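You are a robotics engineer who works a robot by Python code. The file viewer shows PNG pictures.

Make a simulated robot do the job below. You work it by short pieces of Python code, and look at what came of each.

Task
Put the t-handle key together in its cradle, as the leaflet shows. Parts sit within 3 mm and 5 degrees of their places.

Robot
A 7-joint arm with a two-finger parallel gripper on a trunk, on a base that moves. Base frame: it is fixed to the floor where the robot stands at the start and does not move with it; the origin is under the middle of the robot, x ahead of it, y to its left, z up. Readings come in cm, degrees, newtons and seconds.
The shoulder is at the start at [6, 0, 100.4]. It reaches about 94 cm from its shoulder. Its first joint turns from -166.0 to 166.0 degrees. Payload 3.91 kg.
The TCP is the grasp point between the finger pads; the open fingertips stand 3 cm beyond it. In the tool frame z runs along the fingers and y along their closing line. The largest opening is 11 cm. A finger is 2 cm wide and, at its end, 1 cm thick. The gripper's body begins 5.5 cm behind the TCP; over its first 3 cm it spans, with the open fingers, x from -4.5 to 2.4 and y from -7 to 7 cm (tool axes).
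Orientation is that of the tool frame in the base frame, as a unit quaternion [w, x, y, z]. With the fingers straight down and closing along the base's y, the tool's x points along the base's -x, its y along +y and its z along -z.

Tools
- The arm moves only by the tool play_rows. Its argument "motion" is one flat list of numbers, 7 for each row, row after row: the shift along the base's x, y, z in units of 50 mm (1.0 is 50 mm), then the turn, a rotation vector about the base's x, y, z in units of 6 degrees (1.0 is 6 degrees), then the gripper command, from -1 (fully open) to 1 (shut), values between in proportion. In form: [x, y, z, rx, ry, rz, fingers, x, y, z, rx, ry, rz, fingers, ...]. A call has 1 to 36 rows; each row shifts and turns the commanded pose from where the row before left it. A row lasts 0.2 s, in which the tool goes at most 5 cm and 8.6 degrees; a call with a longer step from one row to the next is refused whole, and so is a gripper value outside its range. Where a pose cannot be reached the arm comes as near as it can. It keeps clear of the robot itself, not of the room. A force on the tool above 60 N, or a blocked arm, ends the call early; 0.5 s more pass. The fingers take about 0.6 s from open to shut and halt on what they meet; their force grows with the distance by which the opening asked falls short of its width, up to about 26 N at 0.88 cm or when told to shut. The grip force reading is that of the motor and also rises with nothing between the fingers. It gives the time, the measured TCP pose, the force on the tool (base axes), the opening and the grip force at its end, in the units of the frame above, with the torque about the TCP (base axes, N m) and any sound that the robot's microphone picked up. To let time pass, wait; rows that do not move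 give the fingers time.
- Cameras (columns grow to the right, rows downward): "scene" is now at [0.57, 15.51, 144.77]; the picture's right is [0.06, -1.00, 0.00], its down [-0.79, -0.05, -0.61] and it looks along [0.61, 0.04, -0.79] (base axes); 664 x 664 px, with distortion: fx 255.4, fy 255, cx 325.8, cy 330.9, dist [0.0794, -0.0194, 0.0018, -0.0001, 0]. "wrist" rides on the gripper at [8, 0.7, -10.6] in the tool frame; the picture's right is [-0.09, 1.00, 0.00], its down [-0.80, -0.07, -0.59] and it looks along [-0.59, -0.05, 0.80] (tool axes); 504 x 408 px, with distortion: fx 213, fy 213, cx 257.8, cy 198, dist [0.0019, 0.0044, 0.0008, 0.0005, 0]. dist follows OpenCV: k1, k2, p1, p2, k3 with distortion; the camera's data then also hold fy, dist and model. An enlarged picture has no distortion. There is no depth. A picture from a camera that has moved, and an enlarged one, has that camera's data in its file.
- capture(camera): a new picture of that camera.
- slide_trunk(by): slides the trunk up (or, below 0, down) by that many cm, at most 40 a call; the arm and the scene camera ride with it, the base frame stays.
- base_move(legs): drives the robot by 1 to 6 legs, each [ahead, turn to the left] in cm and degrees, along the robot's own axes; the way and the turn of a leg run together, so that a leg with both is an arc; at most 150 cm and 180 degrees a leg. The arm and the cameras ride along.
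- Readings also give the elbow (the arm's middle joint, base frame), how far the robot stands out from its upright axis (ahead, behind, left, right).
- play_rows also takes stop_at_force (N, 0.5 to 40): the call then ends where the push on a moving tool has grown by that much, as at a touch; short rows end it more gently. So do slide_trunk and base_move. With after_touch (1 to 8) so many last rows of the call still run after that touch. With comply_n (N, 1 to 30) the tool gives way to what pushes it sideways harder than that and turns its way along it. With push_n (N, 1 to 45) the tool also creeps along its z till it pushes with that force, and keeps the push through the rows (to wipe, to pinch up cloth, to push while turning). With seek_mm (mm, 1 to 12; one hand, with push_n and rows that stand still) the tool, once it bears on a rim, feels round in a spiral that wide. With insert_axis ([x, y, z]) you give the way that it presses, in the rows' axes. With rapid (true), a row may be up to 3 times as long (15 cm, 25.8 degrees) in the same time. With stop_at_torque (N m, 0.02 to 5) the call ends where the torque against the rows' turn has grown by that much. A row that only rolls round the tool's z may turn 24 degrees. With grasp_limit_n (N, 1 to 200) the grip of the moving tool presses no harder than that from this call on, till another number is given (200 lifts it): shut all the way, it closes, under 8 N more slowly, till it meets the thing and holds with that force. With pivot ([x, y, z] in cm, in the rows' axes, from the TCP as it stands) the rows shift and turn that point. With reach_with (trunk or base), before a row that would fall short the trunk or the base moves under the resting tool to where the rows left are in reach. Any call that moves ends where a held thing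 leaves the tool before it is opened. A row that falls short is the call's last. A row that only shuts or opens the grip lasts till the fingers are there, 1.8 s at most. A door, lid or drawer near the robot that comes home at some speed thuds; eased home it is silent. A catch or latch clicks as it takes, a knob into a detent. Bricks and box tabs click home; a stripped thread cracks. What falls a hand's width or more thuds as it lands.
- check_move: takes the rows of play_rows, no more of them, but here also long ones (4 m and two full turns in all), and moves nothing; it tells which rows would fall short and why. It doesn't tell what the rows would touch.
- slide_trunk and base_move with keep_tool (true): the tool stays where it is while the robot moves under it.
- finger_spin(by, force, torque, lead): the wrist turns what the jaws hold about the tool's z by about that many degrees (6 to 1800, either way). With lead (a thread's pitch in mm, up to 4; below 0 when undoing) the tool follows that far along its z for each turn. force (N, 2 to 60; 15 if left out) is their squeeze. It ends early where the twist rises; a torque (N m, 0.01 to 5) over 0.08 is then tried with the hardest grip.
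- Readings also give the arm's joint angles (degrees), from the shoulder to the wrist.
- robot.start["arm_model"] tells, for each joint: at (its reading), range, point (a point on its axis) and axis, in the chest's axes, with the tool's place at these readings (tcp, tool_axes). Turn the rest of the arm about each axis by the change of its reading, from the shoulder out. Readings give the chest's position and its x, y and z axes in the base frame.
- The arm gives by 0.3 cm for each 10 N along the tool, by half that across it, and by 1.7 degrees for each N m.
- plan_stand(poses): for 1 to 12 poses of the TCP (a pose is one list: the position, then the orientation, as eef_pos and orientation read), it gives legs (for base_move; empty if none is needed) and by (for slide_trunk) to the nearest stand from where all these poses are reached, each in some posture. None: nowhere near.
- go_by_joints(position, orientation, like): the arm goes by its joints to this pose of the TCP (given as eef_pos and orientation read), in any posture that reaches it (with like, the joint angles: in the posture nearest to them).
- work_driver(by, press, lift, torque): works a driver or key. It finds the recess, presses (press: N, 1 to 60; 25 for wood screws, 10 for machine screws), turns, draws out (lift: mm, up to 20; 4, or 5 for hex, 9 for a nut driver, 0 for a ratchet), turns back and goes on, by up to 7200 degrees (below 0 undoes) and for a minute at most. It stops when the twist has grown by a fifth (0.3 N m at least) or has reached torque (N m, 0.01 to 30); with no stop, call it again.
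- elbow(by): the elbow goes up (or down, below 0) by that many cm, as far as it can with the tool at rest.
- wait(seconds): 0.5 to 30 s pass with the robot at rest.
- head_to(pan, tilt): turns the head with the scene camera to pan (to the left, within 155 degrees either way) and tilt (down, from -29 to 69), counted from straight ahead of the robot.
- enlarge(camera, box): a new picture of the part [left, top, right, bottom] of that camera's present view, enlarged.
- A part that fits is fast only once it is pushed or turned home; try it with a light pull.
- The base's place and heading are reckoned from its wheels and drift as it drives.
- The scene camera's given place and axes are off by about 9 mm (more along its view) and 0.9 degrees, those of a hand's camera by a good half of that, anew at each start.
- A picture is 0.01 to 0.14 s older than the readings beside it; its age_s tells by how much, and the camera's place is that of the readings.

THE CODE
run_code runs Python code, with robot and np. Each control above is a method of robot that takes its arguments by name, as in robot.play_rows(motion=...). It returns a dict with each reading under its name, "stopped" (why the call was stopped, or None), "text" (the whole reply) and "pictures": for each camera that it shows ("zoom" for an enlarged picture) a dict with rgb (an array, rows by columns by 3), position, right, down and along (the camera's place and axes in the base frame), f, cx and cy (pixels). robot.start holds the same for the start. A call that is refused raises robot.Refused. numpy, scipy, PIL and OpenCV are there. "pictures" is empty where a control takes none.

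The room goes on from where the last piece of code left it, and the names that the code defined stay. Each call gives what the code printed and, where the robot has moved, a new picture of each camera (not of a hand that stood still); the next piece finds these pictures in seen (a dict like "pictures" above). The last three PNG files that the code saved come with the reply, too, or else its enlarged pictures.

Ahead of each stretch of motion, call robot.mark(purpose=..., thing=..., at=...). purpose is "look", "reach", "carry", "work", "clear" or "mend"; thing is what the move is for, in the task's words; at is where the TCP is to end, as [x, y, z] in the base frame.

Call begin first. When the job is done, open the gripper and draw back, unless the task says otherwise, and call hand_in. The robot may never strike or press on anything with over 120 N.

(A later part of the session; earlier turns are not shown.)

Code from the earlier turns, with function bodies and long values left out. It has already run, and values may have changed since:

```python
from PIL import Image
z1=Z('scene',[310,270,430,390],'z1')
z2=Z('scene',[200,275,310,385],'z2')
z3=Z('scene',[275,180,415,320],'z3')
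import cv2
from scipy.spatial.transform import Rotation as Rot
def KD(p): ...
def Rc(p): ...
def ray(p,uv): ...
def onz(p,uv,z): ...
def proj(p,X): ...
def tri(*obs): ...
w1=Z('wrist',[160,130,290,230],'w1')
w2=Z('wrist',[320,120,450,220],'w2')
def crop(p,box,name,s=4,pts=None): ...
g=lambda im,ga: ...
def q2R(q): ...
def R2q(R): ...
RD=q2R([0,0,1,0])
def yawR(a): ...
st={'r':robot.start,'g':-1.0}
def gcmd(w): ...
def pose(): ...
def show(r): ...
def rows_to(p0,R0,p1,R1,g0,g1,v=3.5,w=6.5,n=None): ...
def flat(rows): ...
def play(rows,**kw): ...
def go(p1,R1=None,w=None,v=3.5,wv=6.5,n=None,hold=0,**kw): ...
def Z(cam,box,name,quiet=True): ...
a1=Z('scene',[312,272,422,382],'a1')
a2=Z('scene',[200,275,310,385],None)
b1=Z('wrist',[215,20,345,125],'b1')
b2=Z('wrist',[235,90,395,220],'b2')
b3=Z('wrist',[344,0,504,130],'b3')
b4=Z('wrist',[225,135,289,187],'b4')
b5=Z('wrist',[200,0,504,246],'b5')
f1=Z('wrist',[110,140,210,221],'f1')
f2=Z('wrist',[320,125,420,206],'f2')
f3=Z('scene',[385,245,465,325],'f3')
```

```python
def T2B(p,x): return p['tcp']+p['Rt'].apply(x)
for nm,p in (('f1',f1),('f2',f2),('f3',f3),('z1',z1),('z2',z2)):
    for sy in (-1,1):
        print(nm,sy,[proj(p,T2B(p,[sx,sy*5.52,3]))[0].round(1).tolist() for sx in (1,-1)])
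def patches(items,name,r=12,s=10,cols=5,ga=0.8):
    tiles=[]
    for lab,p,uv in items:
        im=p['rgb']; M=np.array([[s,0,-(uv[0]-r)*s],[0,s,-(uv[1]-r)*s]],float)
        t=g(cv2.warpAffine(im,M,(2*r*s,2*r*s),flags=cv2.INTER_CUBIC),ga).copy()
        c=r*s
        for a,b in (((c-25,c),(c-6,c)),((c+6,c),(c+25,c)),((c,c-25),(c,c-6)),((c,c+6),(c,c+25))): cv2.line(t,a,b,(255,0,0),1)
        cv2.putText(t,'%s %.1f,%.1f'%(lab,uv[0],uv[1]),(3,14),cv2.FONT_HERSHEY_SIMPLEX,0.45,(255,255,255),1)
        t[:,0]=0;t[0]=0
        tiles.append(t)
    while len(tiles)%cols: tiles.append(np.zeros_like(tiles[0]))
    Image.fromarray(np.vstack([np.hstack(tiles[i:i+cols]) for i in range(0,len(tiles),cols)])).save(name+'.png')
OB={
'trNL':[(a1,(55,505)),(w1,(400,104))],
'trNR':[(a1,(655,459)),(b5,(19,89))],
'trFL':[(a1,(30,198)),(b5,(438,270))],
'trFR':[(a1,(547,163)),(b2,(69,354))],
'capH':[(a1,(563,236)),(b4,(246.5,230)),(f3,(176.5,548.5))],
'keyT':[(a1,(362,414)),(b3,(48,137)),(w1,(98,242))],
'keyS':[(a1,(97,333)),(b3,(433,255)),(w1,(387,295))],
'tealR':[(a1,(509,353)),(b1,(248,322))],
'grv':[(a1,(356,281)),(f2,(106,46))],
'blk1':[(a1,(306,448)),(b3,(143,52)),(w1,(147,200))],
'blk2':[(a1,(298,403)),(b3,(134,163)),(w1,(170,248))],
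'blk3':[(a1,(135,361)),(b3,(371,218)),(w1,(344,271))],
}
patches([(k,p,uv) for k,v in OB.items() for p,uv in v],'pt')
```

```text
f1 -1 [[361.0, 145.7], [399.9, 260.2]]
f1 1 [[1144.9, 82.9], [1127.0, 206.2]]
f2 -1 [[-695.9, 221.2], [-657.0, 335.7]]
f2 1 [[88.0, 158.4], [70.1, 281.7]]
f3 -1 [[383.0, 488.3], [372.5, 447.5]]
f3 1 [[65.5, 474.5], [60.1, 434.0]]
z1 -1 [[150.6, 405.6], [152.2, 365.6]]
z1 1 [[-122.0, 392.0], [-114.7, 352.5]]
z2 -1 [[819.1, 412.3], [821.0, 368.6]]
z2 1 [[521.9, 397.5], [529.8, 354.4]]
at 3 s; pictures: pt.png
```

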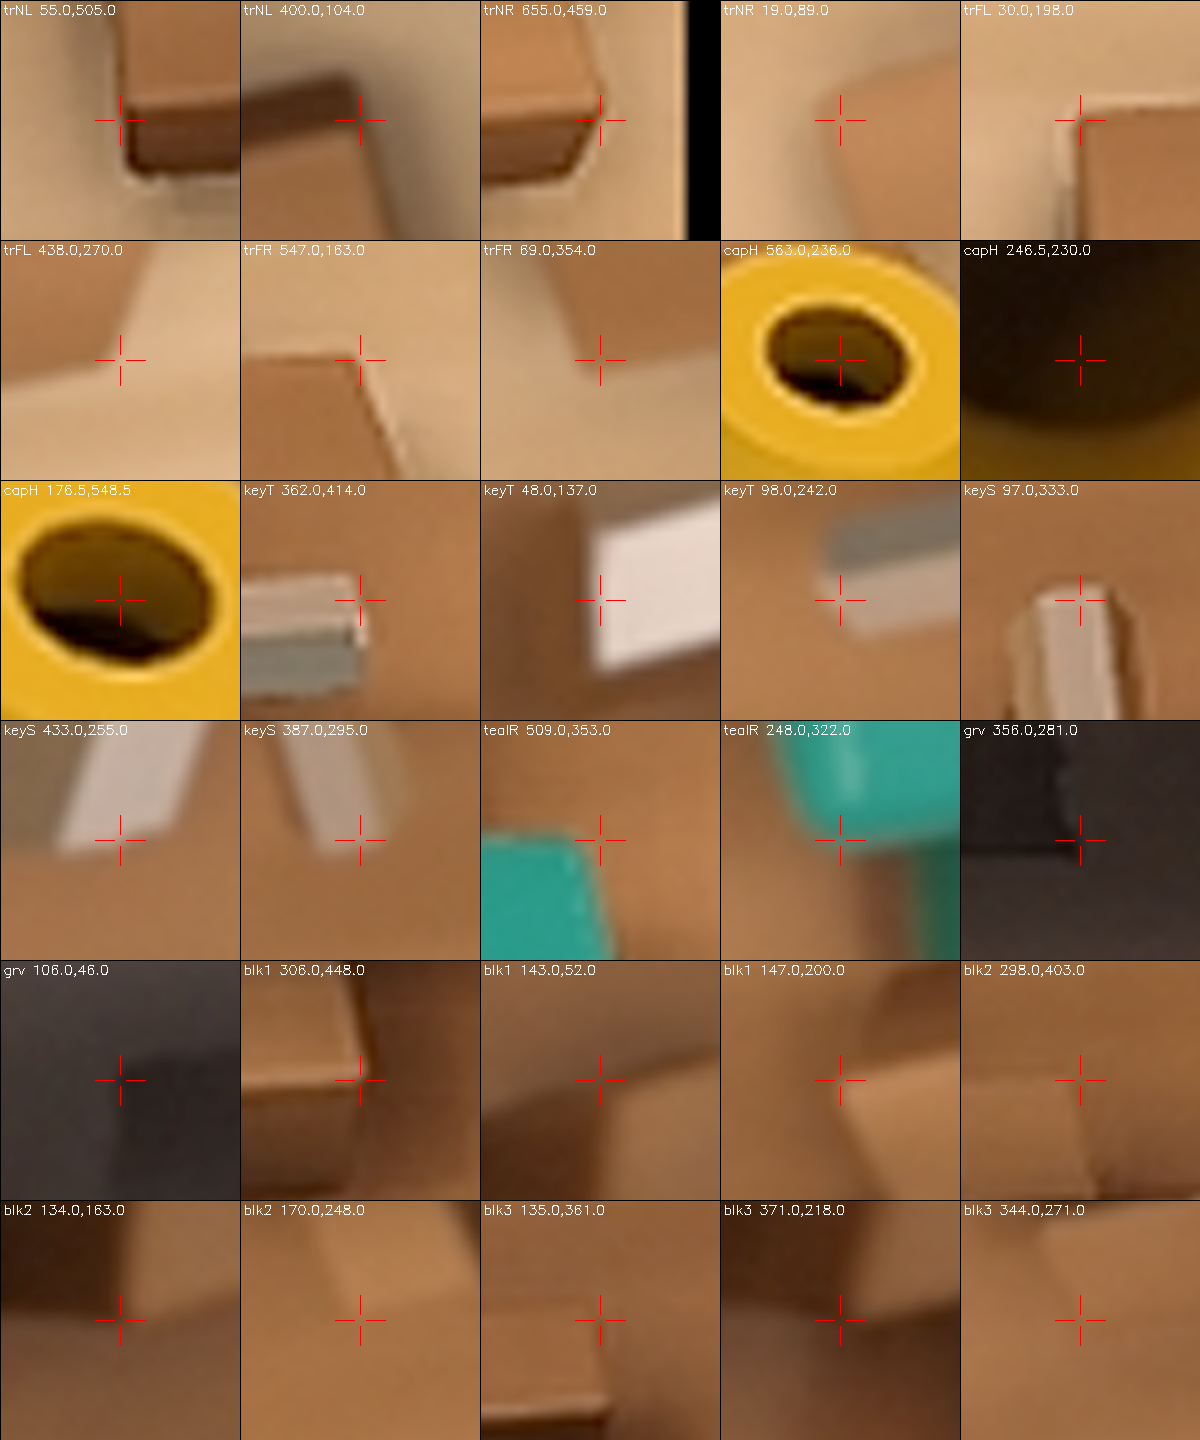

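```python
from scipy.optimize import least_squares
OB={
'trNL':[(a1,(55.5,503.8)),(w1,(399.8,104.8))],
'trNR':[(a1,(655.3,457.8)),(b5,(16.7,86.7))],
'trFL':[(a1,(29.5,197.7)),(b5,(437,270.5))],
'trFR':[(a1,(546.5,162.2)),(b2,(67.5,355.6))],
'capH':[(a1,(562.8,235.7)),(b4,(246.5,230)),(f3,(176.1,547.9))],
'keyT':[(a1,(361.8,413.8)),(b3,(47.4,137.3)),(w1,(97.5,243))],
'keyS':[(a1,(96.2,331.8)),(b3,(432.3,255)),(w1,(386.2,296))],
'tealR':[(a1,(507.3,353)),(b1,(246.5,323.2))],
'grv':[(a1,(355.5,282.2)),(f2,(106,45.2))],
'blk1':[(a1,(306.8,447.8)),(b3,(144.5,53.7)),(w1,(146.8,200.8))],
'blk2':[(a1,(297.2,402.2)),(b3,(134.5,163.2)),(w1,(169,247.5))],
'blk3':[(a1,(134.2,359.2)),(b3,(372,218.3)),(w1,(343.5,270.5))],
}
# finger tip inner corners: (picture, uv, sx, sy, opening)
FO=[(f1,(330.5,82.5),1,-1,11.05),(f1,(372,201),-1,-1,11.05),(f2,(102,82),1,1,11.05),(f2,(83,213),-1,1,11.05),
    (f3,(430,478),1,-1,11.05),(f3,(99,466),1,1,11.05),(z1,(175,408),1,-1,11.05),(z2,(535,402),1,1,11.05)]
patches([('f',p,uv) for p,uv,*_ in FO],'pt',r=20,s=6,cols=4,ga=0.6)
CAL={'scene':np.zeros(6),'wrist':np.zeros(6),'pose':{}}
def pkey(p): return (p['cam'],)+tuple(np.round(p['position'],2))
def camRT(p,cal=None):
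    cal=cal or CAL
    d=cal[p['cam']]; R=Rc(p)
    o=np.array(p['position'])+R@d[:3]; R=R@Rot.from_rotvec(d[3:],degrees=True).as_matrix()
    e=cal['pose'].get(pkey(p))
    if e is not None: o=o+e[:3]; R=Rot.from_rotvec(e[3:],degrees=True).as_matrix()@R
    return o,R
def ray(p,uv):
    o,R=camRT(p); K,D=KD(p)
    n=cv2.undistortPoints(np.array([[uv]],float),K,D)[0,0]
    d=R@np.array([n[0],n[1],1.]); return o,d/np.linalg.norm(d)
def proj(p,X,cal=None):
    o,R=camRT(p,cal); Xc=(np.atleast_2d(np.array(X,float))-o)@R
    if 'dist' in p:
        K,D=KD(p); return cv2.projectPoints(Xc,np.zeros(3),np.zeros(3),K,D)[0][:,0]
    return Xc[:,:2]/Xc[:,2:]*p['f']+[p['cx'],p['cy']]
LEVEL=[['trNL','trNR','trFL','trFR'],['keyT','keyS'],['blk1','blk2','blk3']]
def BA(verbose=True,fsig=(0.05,0.3,0.15,0.1)):
    global CAL,PT,FP,COV
    names=list(OB); keys=sorted({pkey(p) for v in OB.values() for p,_ in v if p['cam']=='wrist'})
    x0=np.r_[CAL['scene'],CAL['wrist'],np.zeros(4),np.zeros(6*len(keys)),np.concatenate([tri(*OB[n])[0] for n in names])]
    def un(x):
        cal={'scene':x[:6],'wrist':x[6:12],'pose':{k:x[16+6*i:22+6*i] for i,k in enumerate(keys)}}
        return cal,x[12:16],dict(zip(names,x[16+6*len(keys):].reshape(-1,3)))
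    def res(x,lab=False):
        cal,fp,P=un(x); r=[];L=[]
        for n in names:
            for p,uv in OB[n]:
                e=proj(p,P[n],cal)[0]-uv; r+=list(e/0.8); L.append((n,p['cam'][0],e.round(1).tolist()))
        for p,uv,sx,sy,w in FO:
            e=proj(p,T2B(p,[fp[0]+sx*(1+fp[3]),sy*(w/2+fp[1]),3+fp[2]]),cal if p['cam']=='scene' else {**cal,'pose':{}})[0]-uv
            r+=list(e/3.); L.append(('fing',p['cam'][0],e.round(1).tolist()))
        for grp in LEVEL:
            zs=np.array([P[n][2] for n in grp]); r+=list((zs-zs.mean())/0.02)
        r+=list(x[:6]/[.6,.6,.9,.6,.6,.6]); r+=list(x[6:12]/[.35,.35,.5,.35,.35,.35]); r+=list(fp/np.array(fsig))
        for k in keys: r+=list(cal['pose'][k]/[.05,.05,.05,.08,.08,.08])
        return L if lab else np.array(r)
    s=least_squares(res,x0,loss='soft_l1',f_scale=2.5)
    CAL,FP,PT=un(s.x); COV=np.linalg.inv(s.jac.T@s.jac); sd=np.sqrt(np.diag(COV))
    print('cost',s.cost,'scene',CAL['scene'],sd[:6],'\nwrist',CAL['wrist'],sd[6:12],'\nfing',FP,sd[12:16])
    if verbose:
        for i,n in enumerate(names): print(n,PT[n],sd[16+6*len(keys)+3*i:][:3])
        for k in keys: print(k,CAL['pose'][k])
    print([l for l in res(s.x,True) if max(abs(np.array(l[2])))>1.5])
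BA()
```

```text
cost 10.15603423675761 scene [-0.445  0.019  1.635  0.071 -0.313  0.366] [0.223 0.235 0.278 0.188 0.181 0.12 ] 
wrist [ 0.151  0.826  0.567 -0.117 -0.143  0.39 ] [0.045 0.113 0.179 0.208 0.128 0.127] 
fing [ 0.015  0.093 -0.002 -0.03 ] [0.05  0.051 0.144 0.023]
trNL [44.248 20.652 74.75 ] [0.137 0.073 0.219]
trNR [ 48.79  -10.979  74.751] [0.128 0.081 0.217]
trFL [65.952 23.778 74.749] [0.186 0.122 0.218]
trFR [70.56  -7.884 74.75 ] [0.183 0.088 0.219]
capH [61.42  -6.934 78.079] [0.146 0.066 0.232]
keyT [49.51   4.728 76.606] [0.128 0.056 0.202]
keyS [54.315 19.079 76.611] [0.146 0.078 0.203]
tealR [54.569 -3.534 75.911] [0.13  0.06  0.223]
grv [59.153  4.53  75.973] [0.14  0.067 0.219]
blk1 [47.639  7.638 75.955] [0.132 0.058 0.202]
blk2 [50.557  8.059 75.956] [0.133 0.059 0.202]
blk3 [53.015 16.919 75.948] [0.144 0.073 0.203]
('wrist', np.float64(26.16), np.float64(21.15), np.float64(111.28)) [-0.022  0.005  0.006  0.014  0.019 -0.018]
('wrist', np.float64(47.17), np.float64(-5.6), np.float64(103.64)) [ 0.009  0.005 -0.01  -0.002 -0.008 -0.003]
[]
at 3 s; pictures: pt.png
```

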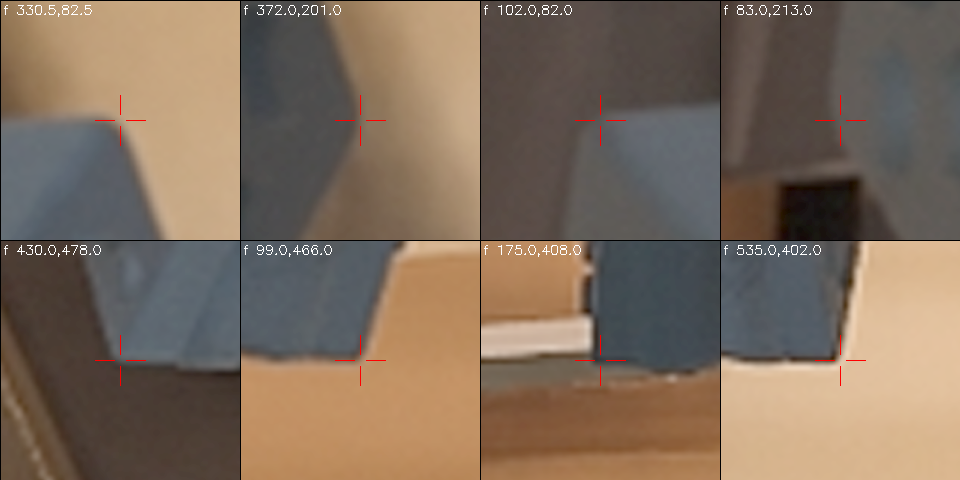

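```python
def ortho(p,c,z,half=7,s=60,yaw=0,ga=0.7,grid=1,polys=None):
    n=int(2*half*s); u=(np.arange(n)-n/2)/s
    U,V=np.meshgrid(u,u); a=np.radians(yaw)
    lx,ly=-V,-U
    X=np.stack([c[0]+lx*np.cos(a)-ly*np.sin(a),c[1]+lx*np.sin(a)+ly*np.cos(a),np.full_like(U,z)],-1).reshape(-1,3)
    m=proj(p,X).reshape(n,n,2).astype(np.float32)
    im=g(cv2.remap(p['rgb'],m[...,0],m[...,1],cv2.INTER_CUBIC),ga).copy(); ov=im.copy()
    if grid:
        for k in range(-int(half),int(half)+1):
            q=int(round(n/2-k*s)); col=(255,255,255) if k else (255,0,0)
            cv2.line(ov,(q,0),(q,n),col,1); cv2.line(ov,(0,q),(n,q),col,1)
            cv2.putText(ov,str(k),(q+2,12),0,0.45,(0,0,255),1); cv2.putText(ov,str(k),(2,q-2),0,0.45,(0,0,255),1)
    return cv2.addWeighted(im,0.6,ov,0.4,0)
def sv(name,*ims): Image.fromarray(np.hstack(ims)).save(name+'.png')
sv('o1',ortho(a1,(59.6,4.9),75.97,half=7,s=55),ortho(b2,(59.6,4.9),75.97,half=7,s=55))
sv('o2',ortho(a1,(50,-2.8),75.95,half=7,s=55),ortho(b1,(50,-2.8),75.95,half=7,s=55))
# cradle block: vertical edges give its height
for nm,uv in dict(plNL=(153,449),plNR=(471,441),plFL=(201,238),bNL=(272.5,421),bNR=(396.5,418)).items(): print(nm,onz(a2,uv,75.2))
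for z in (77.5,78,78.5):
    print(z,[onz(a2,uv,z) for uv in [(259.7,394),(388,391),(411,225)]])
print(tri((a2,(259.7,394)),(w2,(329,176))),tri((a2,(272.5,421)),(w2,(301,151))))
```

```text
plNL [44.622 50.935 75.2  ]
plNR [46.023 34.176 75.2  ]
plFL [59.37  52.482 75.2  ]
bNL [46.732 45.042 75.2  ]
bNR [47.278 38.426 75.2  ]
77.5 [array([46.867, 45.162, 77.5  ]), array([47.414, 38.46 , 77.5  ]), array([59.011, 39.501, 77.5  ])]
78 [array([46.523, 44.941, 78.   ]), array([47.066, 38.289, 78.   ]), array([58.575, 39.323, 78.   ])]
78.5 [array([46.179, 44.72 , 78.5  ]), array([46.718, 38.119, 78.5  ]), array([58.139, 39.145, 78.5  ])]
(array([46.691, 45.039, 77.842]), [0.05, 0.05]) (array([46.512, 44.894, 75.634]), [0.06, 0.06])
at 3 s; pictures: o1.png, o2.png
```

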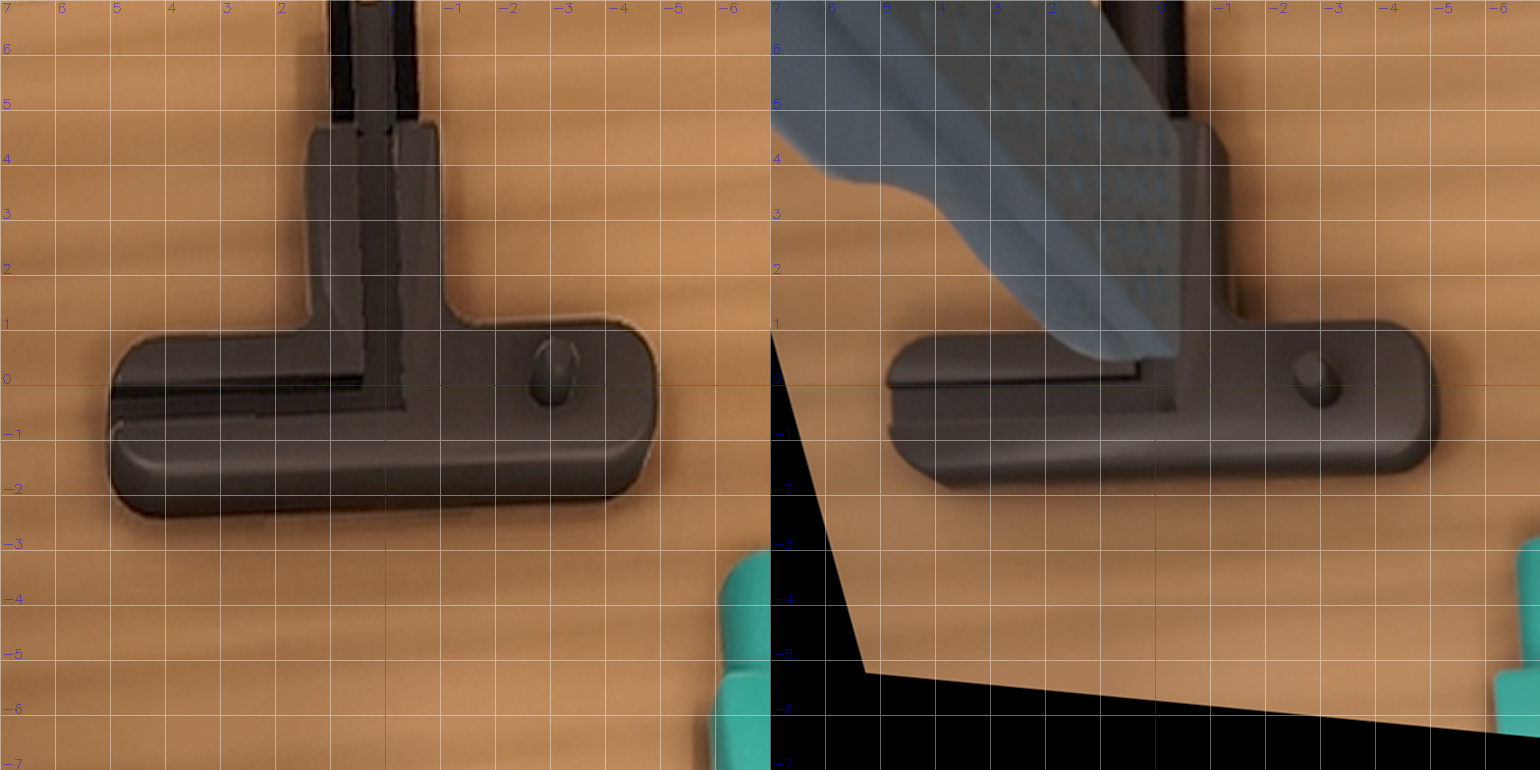

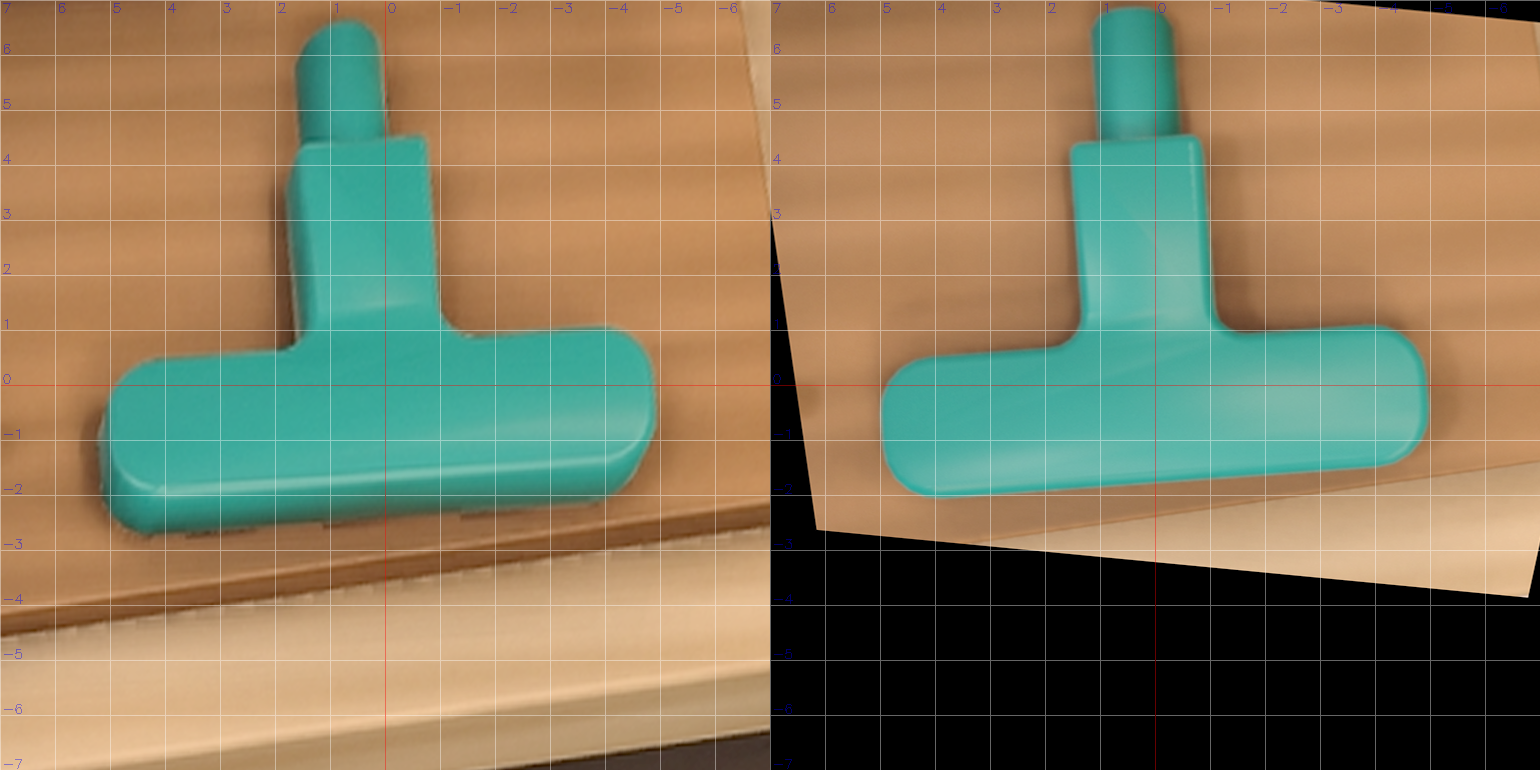

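```python
c2=lambda u,v:(230+(u+0.5)/4-0.5,200+(v+0.5)/4-0.5)
for top,bot in (((460,278),(470,305)),((516,484),(527,513)),((650,481),(657,509)),((543,316),(553,343)),((178,469),(189,496))):
    B=onz(a2,c2(*bot),77.75)
    zs=np.arange(77.75,79,0.01); e=[np.linalg.norm(proj(a2,[B[0],B[1],z])[0]-c2(*top)) for z in zs]
    print(B,zs[np.argmin(e)]-77.75,min(e))
sv('o1',ortho(a2,(52.6,43.5),78.35,half=7,s=70,yaw=-85))
sv('o2',ortho(a1,(49,12),76.6,half=9,s=55))
```

```text
[54.88  42.229 77.75 ] 0.5900000000003018 0.2436032315584782
[51.308 40.661 77.75 ] 0.6500000000003325 0.30705559833522816
[51.468 38.918 77.75 ] 0.6100000000003121 0.38635903424764706
[54.265 40.934 77.75 ] 0.600000000000307 0.34150155262410836
[51.357 45.303 77.75 ] 0.5900000000003018 0.05004250890325172
at 3 s; pictures: o1.png, o2.png
```

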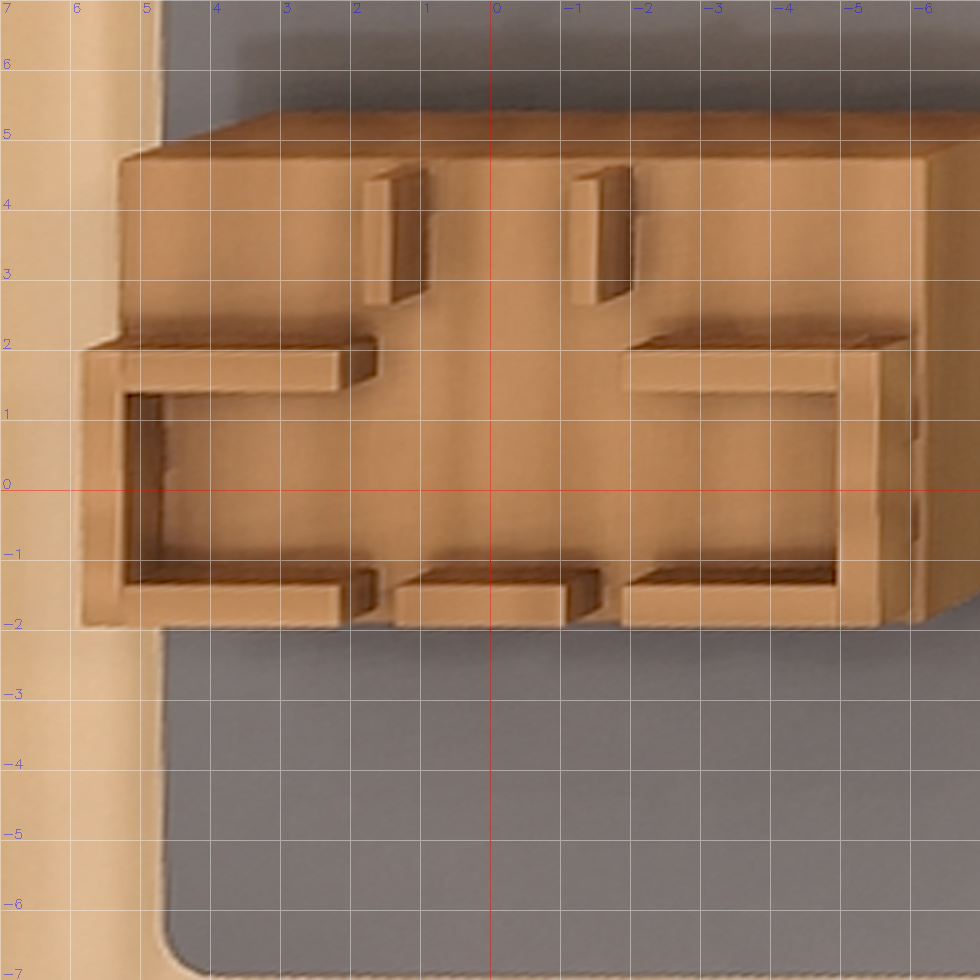

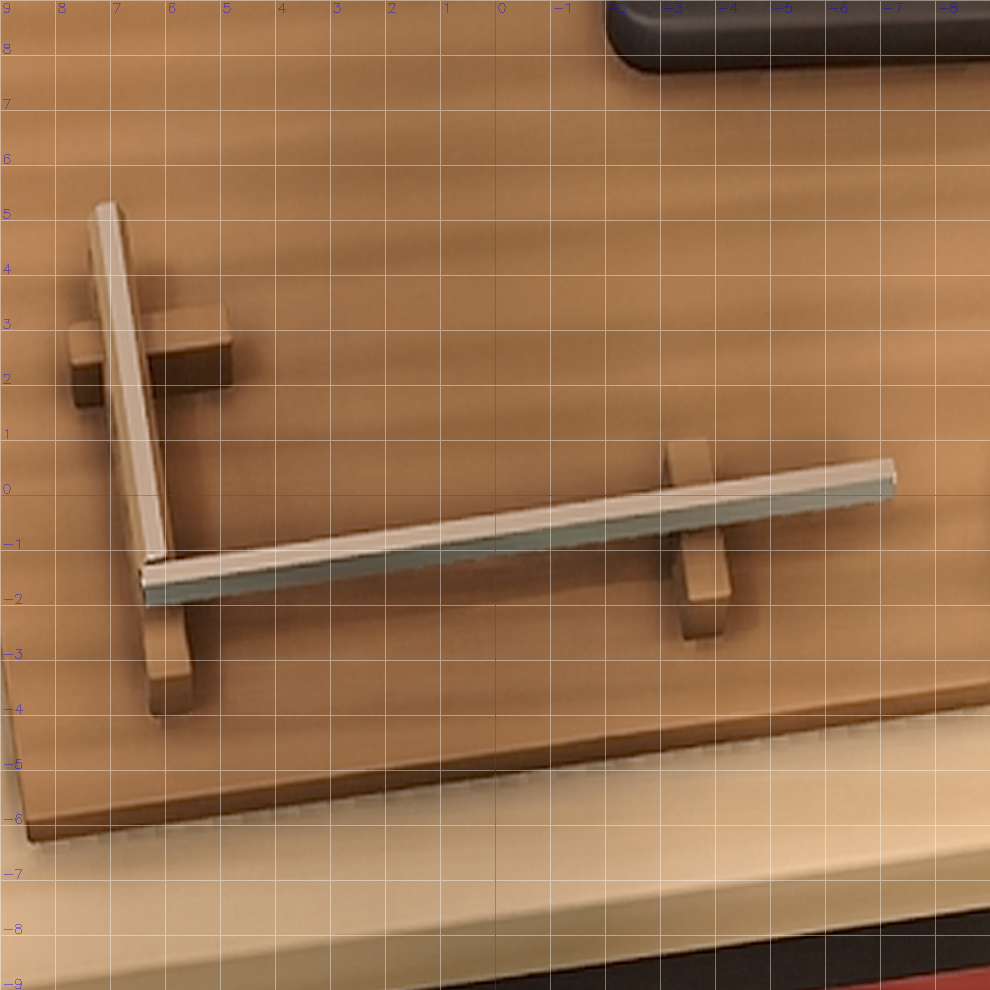

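```python
def L2B(o,yaw,l):
    a=np.radians(yaw); return np.array([o[0]+l[0]*np.cos(a)-l[1]*np.sin(a),o[1]+l[0]*np.sin(a)+l[1]*np.cos(a),l[2]])
BLK=((59.45,4.93),2.2)
t=L2B(*BLK,(3.1,0,82.0))
robot.mark(purpose='reach',thing='black handle half',at=[t[0],t[1],78.4])
r=go(t,yawR(BLK[1]),w=4.2,v=3.0)
d1=Z('wrist',[130,40,370,234],'d1')
d2=Z('wrist',[180,110,310,215],'d2')
d3=Z('scene',[325,255,425,355],'d3')
```

```text
{'stopped': None, 'time_s': 4.6, 'eef_pos': [62.51, 5.1, 81.96], 'orientation': [0.003, -0.018, 1.0, -0.001], 'force': [-0.5, 0.5, 0.1], 'wrist_torque': [-0.02, -0.01, 0.0], 'grip_width': 4.2, 'finger_force': 0.0, 'joint angles': [-0.6, 44.9, 6.7, 90.8, -7.0, 44.5, 8.3], 'elbow': [35.43, 0.6, 124.44]}
at 5 s; pictures: scene, wrist, d1.png, d2.png, d3.png
```

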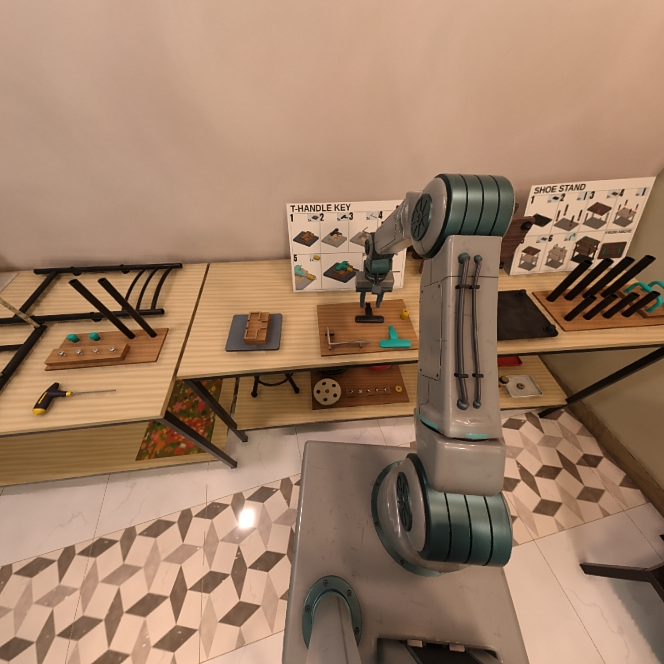

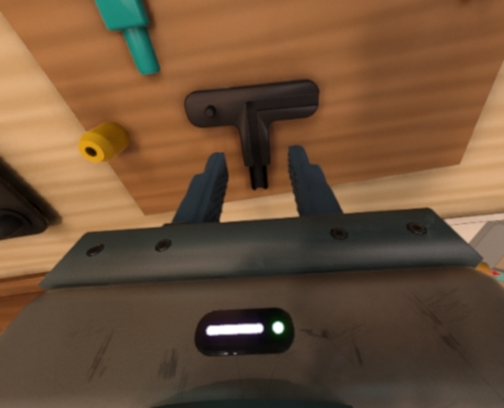

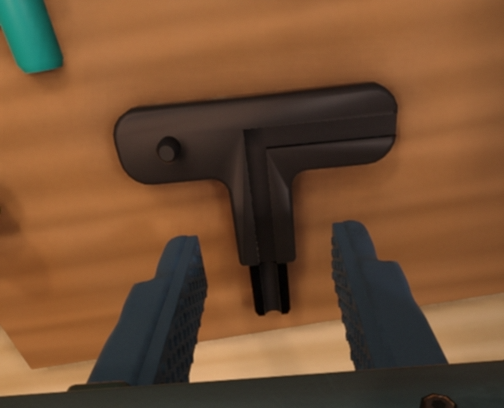

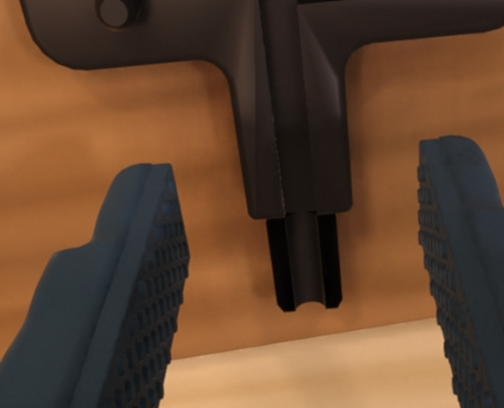

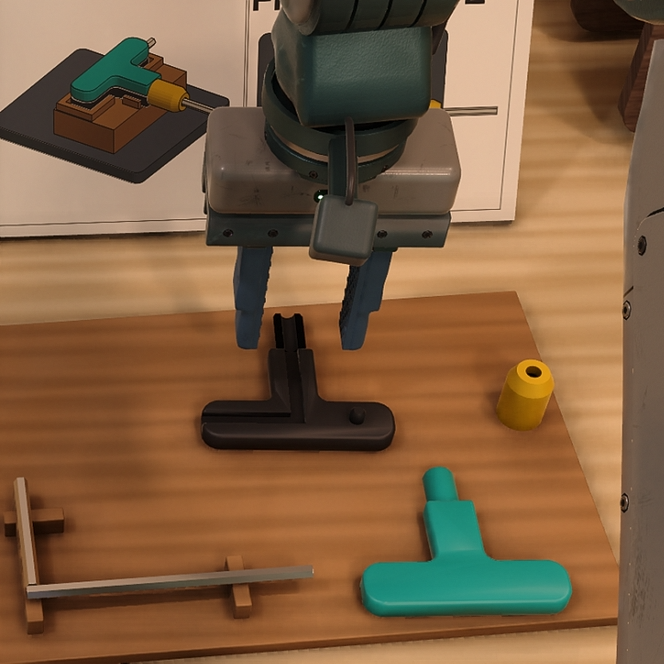

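```python
d4=Z('wrist',[70,110,200,215+10],None)
d5=Z('wrist',[400,110,504,194],None)
d6=Z('wrist',[85,0,185,81],None)
def pr(p,n): return tuple(proj(p,PT[n])[0].round(1))
it=[('grv',d1),('capH',d4),('trFR',d4),('trFL',d5),('tealR',d6)]
fi=[('f',p,tuple(proj(p,T2B(p,[sx*0.97,sy*(2.1+.09),3]))[0].round(1))) for p,sx,sy in ((d2,1,-1),(d2,-1,-1),(d2,1,1),(d3,1,-1),(d3,1,1))]
patches([(n,p,pr(p,n)) for n,p in it]+fi,'pt',r=24,s=5)
sv('o1',ortho(d1,L2B(*BLK,(2,0,0)),75.95,half=6,s=80,yaw=BLK[1]))
```

```text
at 5 s; pictures: pt.png, o1.png
```

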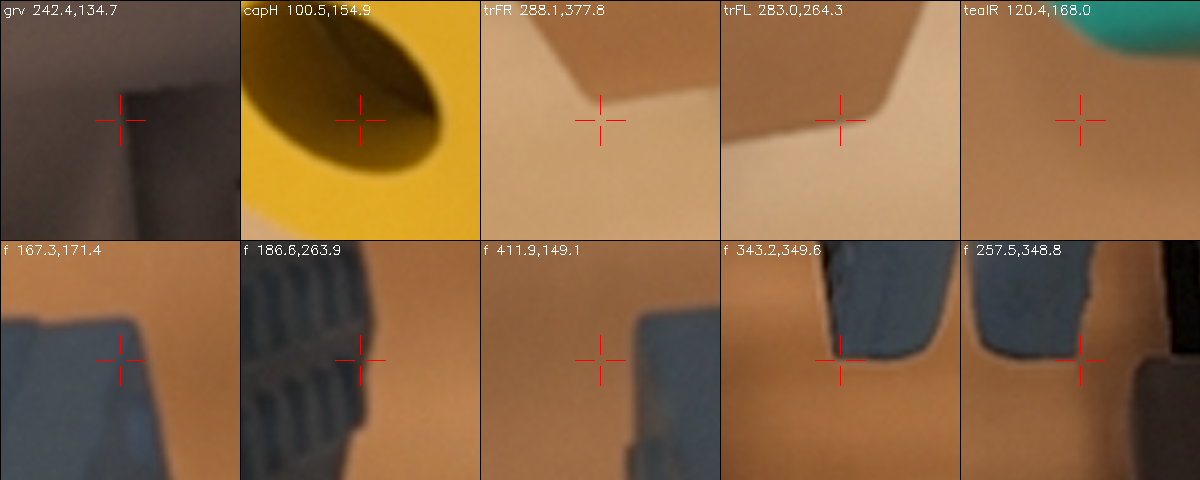

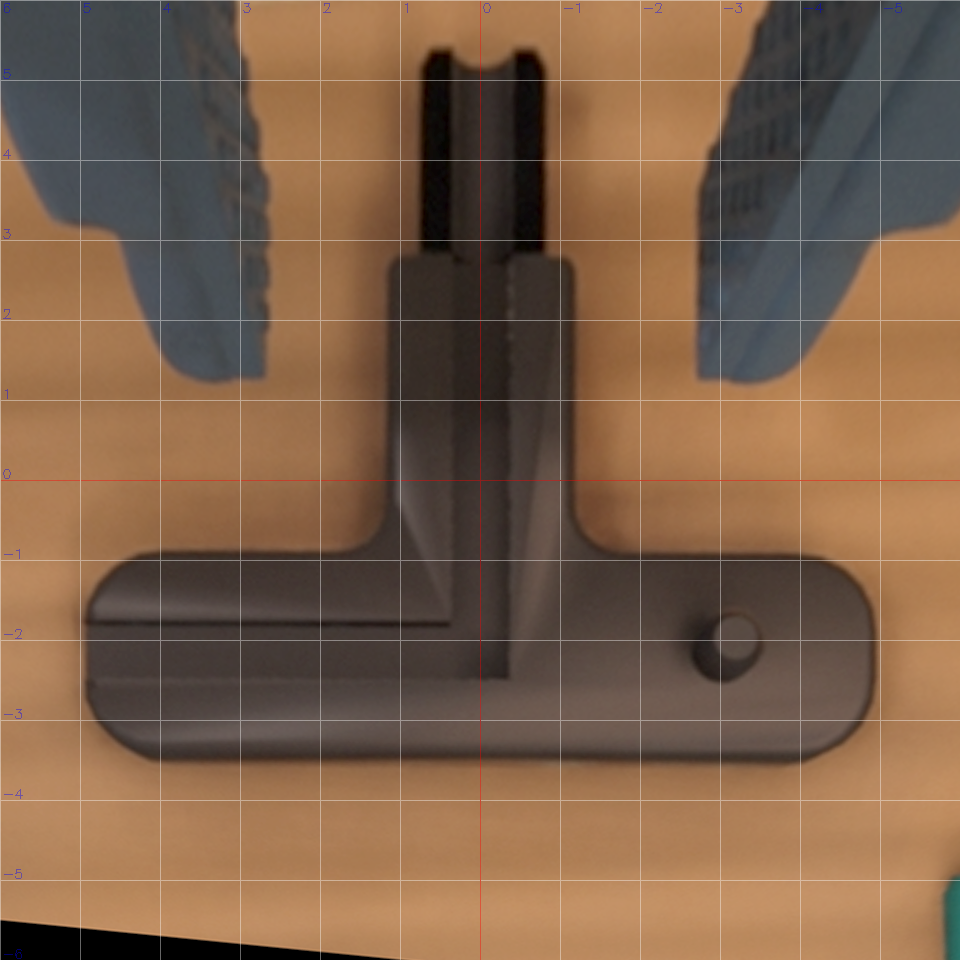

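```python
for p in (w1,b1,d1):
    print(p['tcp'],p['Rt'].inv().apply(p['position']-p['tcp']),(p['Rt'].inv()*Rot.from_matrix(Rc(p))).as_rotvec(degrees=True)); 
    print((p['Rt'].inv().as_matrix()@Rc(p)).T.round(4).tolist())
for p in (z1,a1,d3): print(p['position'],Rc(p).T.round(4).tolist())
AM=robot.start['arm_model']
def FK(r):
    q=np.array(r['joint angles'])-np.array(AM['at']); R=Rot.identity(); t=np.zeros(3)
    for a,pt,ax in zip(q,AM['point'],AM['axis']):
        ax=np.array(ax)/np.linalg.norm(ax); Ri=Rot.from_rotvec(ax*a,degrees=True); ti=np.array(pt)-Ri.apply(pt)
        t=t+R.apply(ti); R=R*Ri
    return R.apply(AM['tcp'])+t+np.array(r['chest position']),R*RD
X,R=FK(st['r']); print(X,np.array(R2q(R)).round(4)); print(st['r']['text'])
```

```text
[ 34.06  20.56 100.84] [  7.9    0.59 -10.44] [-27.613 -30.203  91.431]
[[-0.0872, 0.9962, 0.0007], [-0.8006, -0.0696, -0.5951], [-0.5928, -0.0525, 0.8036]]
[55.08 -6.19 93.02] [  7.931   0.59  -10.604] [-27.633 -30.11   91.516]
[[-0.088, 0.9961, -0.0008], [-0.801, -0.0713, -0.5943], [-0.5921, -0.0517, 0.8042]]
[62.51  5.1  81.96] [  8.084   0.731 -10.71 ] [-27.54  -30.081  91.594]
[[-0.0893, 0.9959, -0.0004], [-0.8018, -0.0721, -0.5932], [-0.5908, -0.0526, 0.805]]
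[  0.57  15.51 144.77] [[0.0604, -0.9982, 0.0001], [-0.7931, -0.0481, -0.6072], [0.6061, 0.0366, -0.7945]]
[  0.56  15.51 144.77] [[0.0603, -0.9982, 0.0001], [-0.793, -0.048, -0.6073], [0.6062, 0.0365, -0.7945]]
[  0.57  15.51 144.77] [[0.0604, -0.9982, 0.0001], [-0.7931, -0.0481, -0.6073], [0.6061, 0.0366, -0.7945]]
[62.467  5.084 82.014] [ 0.002 -0.018  1.    -0.001]
time_s: 4.6
eef_pos: [62.51, 5.1, 81.96]
orientation: [0.003, -0.018, 1.0, -0.001]
force: [-0.5, 0.5, 0.1]
wrist_torque: [-0.02, -0.01, 0.0]
grip_width: 4.2
finger_force: 0.0
joint angles: [-0.6, 44.9, 6.7, 90.8, -7.0, 44.5, 8.3]
elbow: [35.43, 0.6, 124.44]
joints allow a turn about the tool's z of: [210.0, -220.0]
trunk travel left (down, up): [-44.9, 16.1]
robot x, y, heading: [-0.05, -0.03, 0.2]
stands out: [67.7, 25.0, 25.8, 25.8]
chest position: [-0.03, 0.03, 100.48]
chest axes: [[1.0, 0.0001, 0.0], [-0.0001, 1.0, -0.0001], [0.0, 0.0001, 1.0]]
head pan, tilt: [3.5, 52.6]
at 5 s; pictures: none, as the robot has not moved
```

```python
ta=np.radians(36.45); c5,s5=np.cos(np.radians(5)),np.sin(np.radians(5))
RCT=np.array([[-s5,c5,0],[-np.cos(ta)*c5,-np.cos(ta)*s5,-np.sin(ta)],[-np.sin(ta)*c5,-np.sin(ta)*s5,np.cos(ta)]]).T
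PCT=np.array([7.97,0.697,-10.6])
def toolfrom(p):
    R=Rot.from_matrix(Rc(p)@RCT.T); return np.array(p['position'])-R.apply(PCT),R
for src,ps in ((w1,(w1,w2,z1,z2)),(b1,(a1,a2,b1,b2,b3,b4,b5,f1,f2,f3)),(d1,(d1,d2,d3,d4,d5,d6))):
    X,R=toolfrom(src); print(X,(R*RD.inv()).as_rotvec(degrees=True))
    for p in ps: p['tcp'],p['Rt']=X,R
st['pose']=toolfrom(d1)
def pose(): return st['pose'][0].copy(),st['pose'][1]
def show(r):
    st['r']=r
    p=r['pictures'].get('wrist') if r.get('pictures') else None
    p=robot.capture(camera='wrist')['pictures']['wrist']
    st['pose']=toolfrom(p); X,R=st['pose']
    print({k:r.get(k) for k in ('stopped','time_s','eef_pos','force','wrist_torque','grip_width','finger_force','joint angles')})
    print('  true',X,'rot',(R*RD.inv()).as_euler('zxy',degrees=True),[l for l in r['text'].split('\n') if l.split(':')[0] not in robot.start and not l.startswith('joints allow')])
OB['grv'].append((d1,(243.0,129.0)))
OB['trFR'].append((d4,(286.9,375.2)))
OB['trFL'].append((d5,(290.8,263.9)))
OB['tealR'].append((d6,(124.4,154.6)))
del OB['tealR']
FO[2]=(f2,(99.5,80.5),1,1,11.05); FO[3]=(f2,(79,217),-1,1,11.05)
FO+=[(d2,(170.3,162.6),1,-1,4.2),(d2,(419.1,139.5),1,1,4.2),(d3,(342.2,349.2),1,-1,4.2),(d3,(256.7,348.4),1,1,4.2)]
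def hole(p,uv,th=None):
    im=p['rgb'][...,0].astype(float); m=(im<(th or 150)).astype(np.uint8)
    n,lab=cv2.connectedComponents(m); k=lab[int(uv[1]),int(uv[0])]
    cs,_=cv2.findContours((lab==k).astype(np.uint8),cv2.RETR_EXTERNAL,cv2.CHAIN_APPROX_NONE)
    return cv2.fitEllipse(max(cs,key=len))
e=hole(d4,(98,150)); print(e,hole(b4,(246,230)))
OB['capH'].append((d4,e[0]))
BA()
```

```text
[ 34.142  20.444 100.69 ] [-0.048 -0.068 -0.002]
[55.122 -6.296 93.026] [ 0.044  0.095 -0.051]
[62.381  5.118 82.06 ] [-0.086 -0.279  1.94 ]
((95.43165588378906, 147.472900390625), (28.30422592163086, 46.289398193359375), 124.08210754394531) ((246.0858154296875, 229.514892578125), (41.45976638793945, 46.21708297729492), 90.26780700683594)
cost 14.427299832416097 scene [-0.225  0.071  1.576  0.093 -0.41   0.347] [0.198 0.207 0.247 0.145 0.151 0.112] 
wrist [ 0.071  0.91   0.541  0.045 -0.123  0.299] [0.039 0.106 0.158 0.157 0.113 0.117] 
fing [ 0.016  0.097  0.004 -0.005] [0.05  0.036 0.143 0.022]
trNL [44.153 20.553 74.863] [0.103 0.062 0.187]
trNR [ 48.707 -11.016  74.864] [0.099 0.07  0.187]
trFL [65.87  23.716 74.862] [0.117 0.094 0.187]
trFR [70.425 -7.892 74.864] [0.12  0.068 0.187]
capH [61.276 -6.952 78.24 ] [0.098 0.05  0.182]
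keyT [49.413  4.669 76.726] [0.093 0.046 0.183]
keyS [54.189 18.995 76.732] [0.103 0.062 0.183]
grv [59.001  4.465 76.13 ] [0.098 0.044 0.192]
blk1 [47.539  7.572 76.083] [0.095 0.048 0.183]
blk2 [50.451  7.994 76.082] [0.095 0.048 0.183]
blk3 [52.893 16.838 76.075] [0.102 0.058 0.183]
('wrist', np.float64(26.16), np.float64(21.15), np.float64(111.28)) [-0.024 -0.007  0.016 -0.005  0.011 -0.04 ]
('wrist', np.float64(47.17), np.float64(-5.6), np.float64(103.64)) [-0.028  0.035 -0.007  0.047  0.014 -0.009]
('wrist', np.float64(54.34), np.float64(5.56), np.float64(92.62)) [ 0.033 -0.014 -0.02  -0.032  0.001  0.045]
[('blk3', 'w', [0.2, 1.6]), ('fing', 'w', [-0.7, -1.9]), ('fing', 'w', [0.5, 1.8]), ('fing', 'w', [-0.9, 2.7])]
at 5 s; pictures: none, as the robot has not moved
```

```python
BLK=((59.35,4.84),2.0)
t=L2B(*BLK,(3.1,0,78.47)); print(t)
p0,R0=pose()
rows=rows_to(p0,R0,t,yawR(BLK[1]),st['g'],st['g'],n=4)+[[0]*6+[st['g']]]+[[0]*6+[1.0]]*2
r=play(rows)
e1=Z('wrist',[140,50,370,236],'e1')
e2=Z('scene',[335,270,405,340],'e2')
```

```text
[62.448  4.948 78.47 ]
{'stopped': None, 'time_s': 6.4, 'eef_pos': [62.61, 5.02, 78.2], 'force': [0.3, 0.0, 0.1], 'wrist_torque': [0.0, -0.01, -0.01], 'grip_width': 2.32, 'finger_force': 25.9, 'joint angles': [-0.8, 48.8, 6.3, 90.2, -7.3, 41.6, 8.3]}
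  true [62.541  4.775 78.32 ] rot [ 1.939 -0.151  0.15 ] ['mean force: [0.16, 0.25, -0.08]']
at 6 s; pictures: scene, wrist, e1.png, e2.png
```

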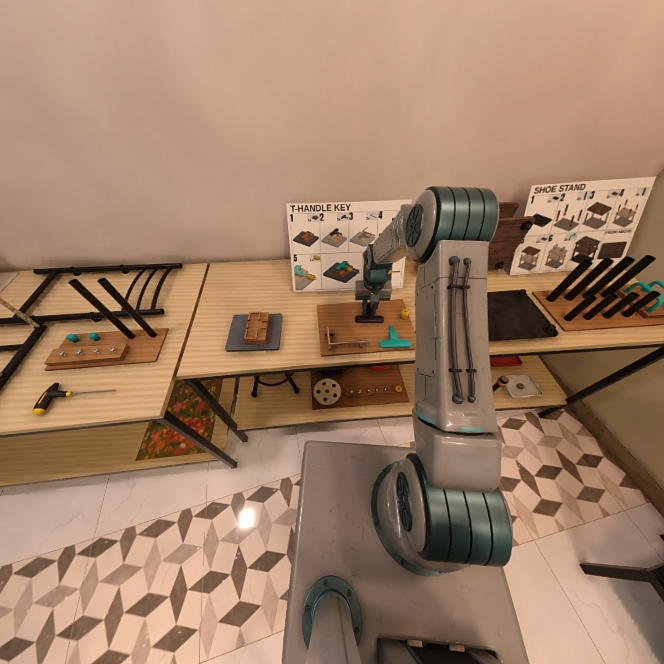

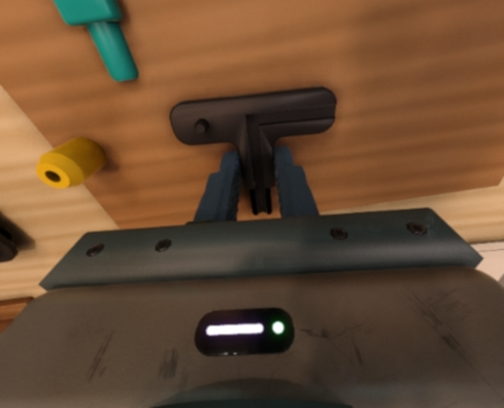

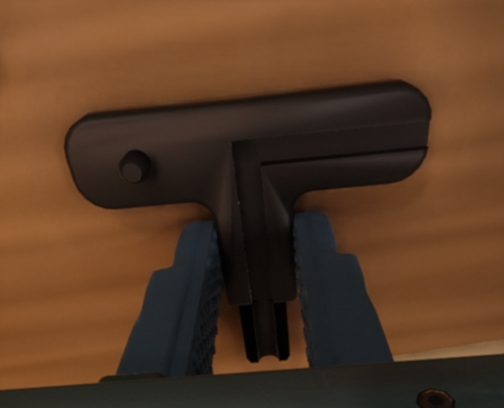

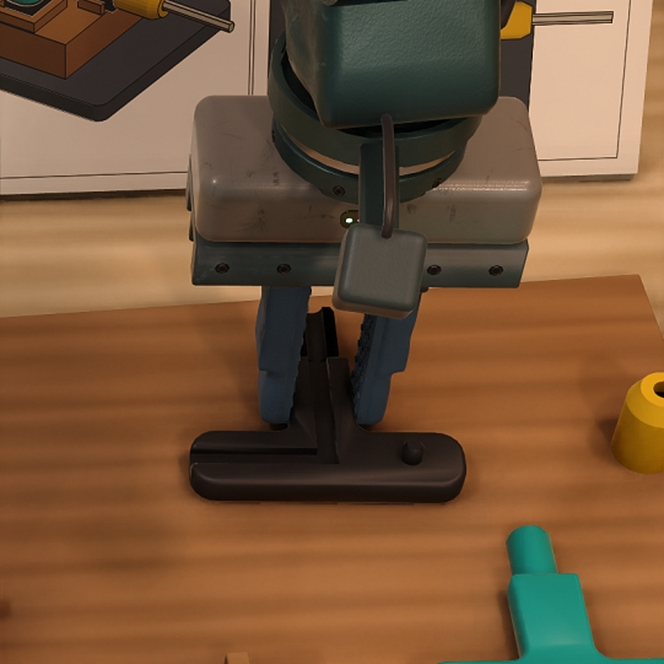

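```python
X,R=FK(st['r']); print('FK',X,(R*RD.inv()).as_euler('zxy',degrees=True), st['r']['chest position'])
print(toolfrom(seen['wrist'])[0],toolfrom(e1)[0], st['r']['pictures'].keys())
rr=robot.capture(camera='wrist'); print(rr['text'])
e3=Z('wrist',[20,120,130,209],None)
uv=pr(e3,'capH'); print(uv)
fi=[('f',p,tuple(proj(p,T2B(p,[sx*1.01,sy*(1.16+.1),3]))[0].round(1))) for p,sx,sy in ((e1,1,-1),(e1,1,1),(e2,1,-1),(e2,1,1))]
patches([('cap',e3,uv),('grv',e1,pr(e1,'grv')),('grv',e2,pr(e2,'grv'))]+fi,'pt',r=24,s=5,cols=4,ga=0.6)
sv('o1',ortho(e1,L2B(*BLK,(2,0,0)),76.1,half=6,s=80,yaw=BLK[1]))
```

```text
FK [62.594  5.025 78.415] [ 2.155 -0.12   0.183] [-0.02, 0.03, 100.48]
[62.541  4.775 78.32 ] [62.541  4.775 78.32 ] dict_keys([])
taken
(np.float64(159.9), np.float64(257.6))
at 6 s; pictures: pt.png, o1.png
```

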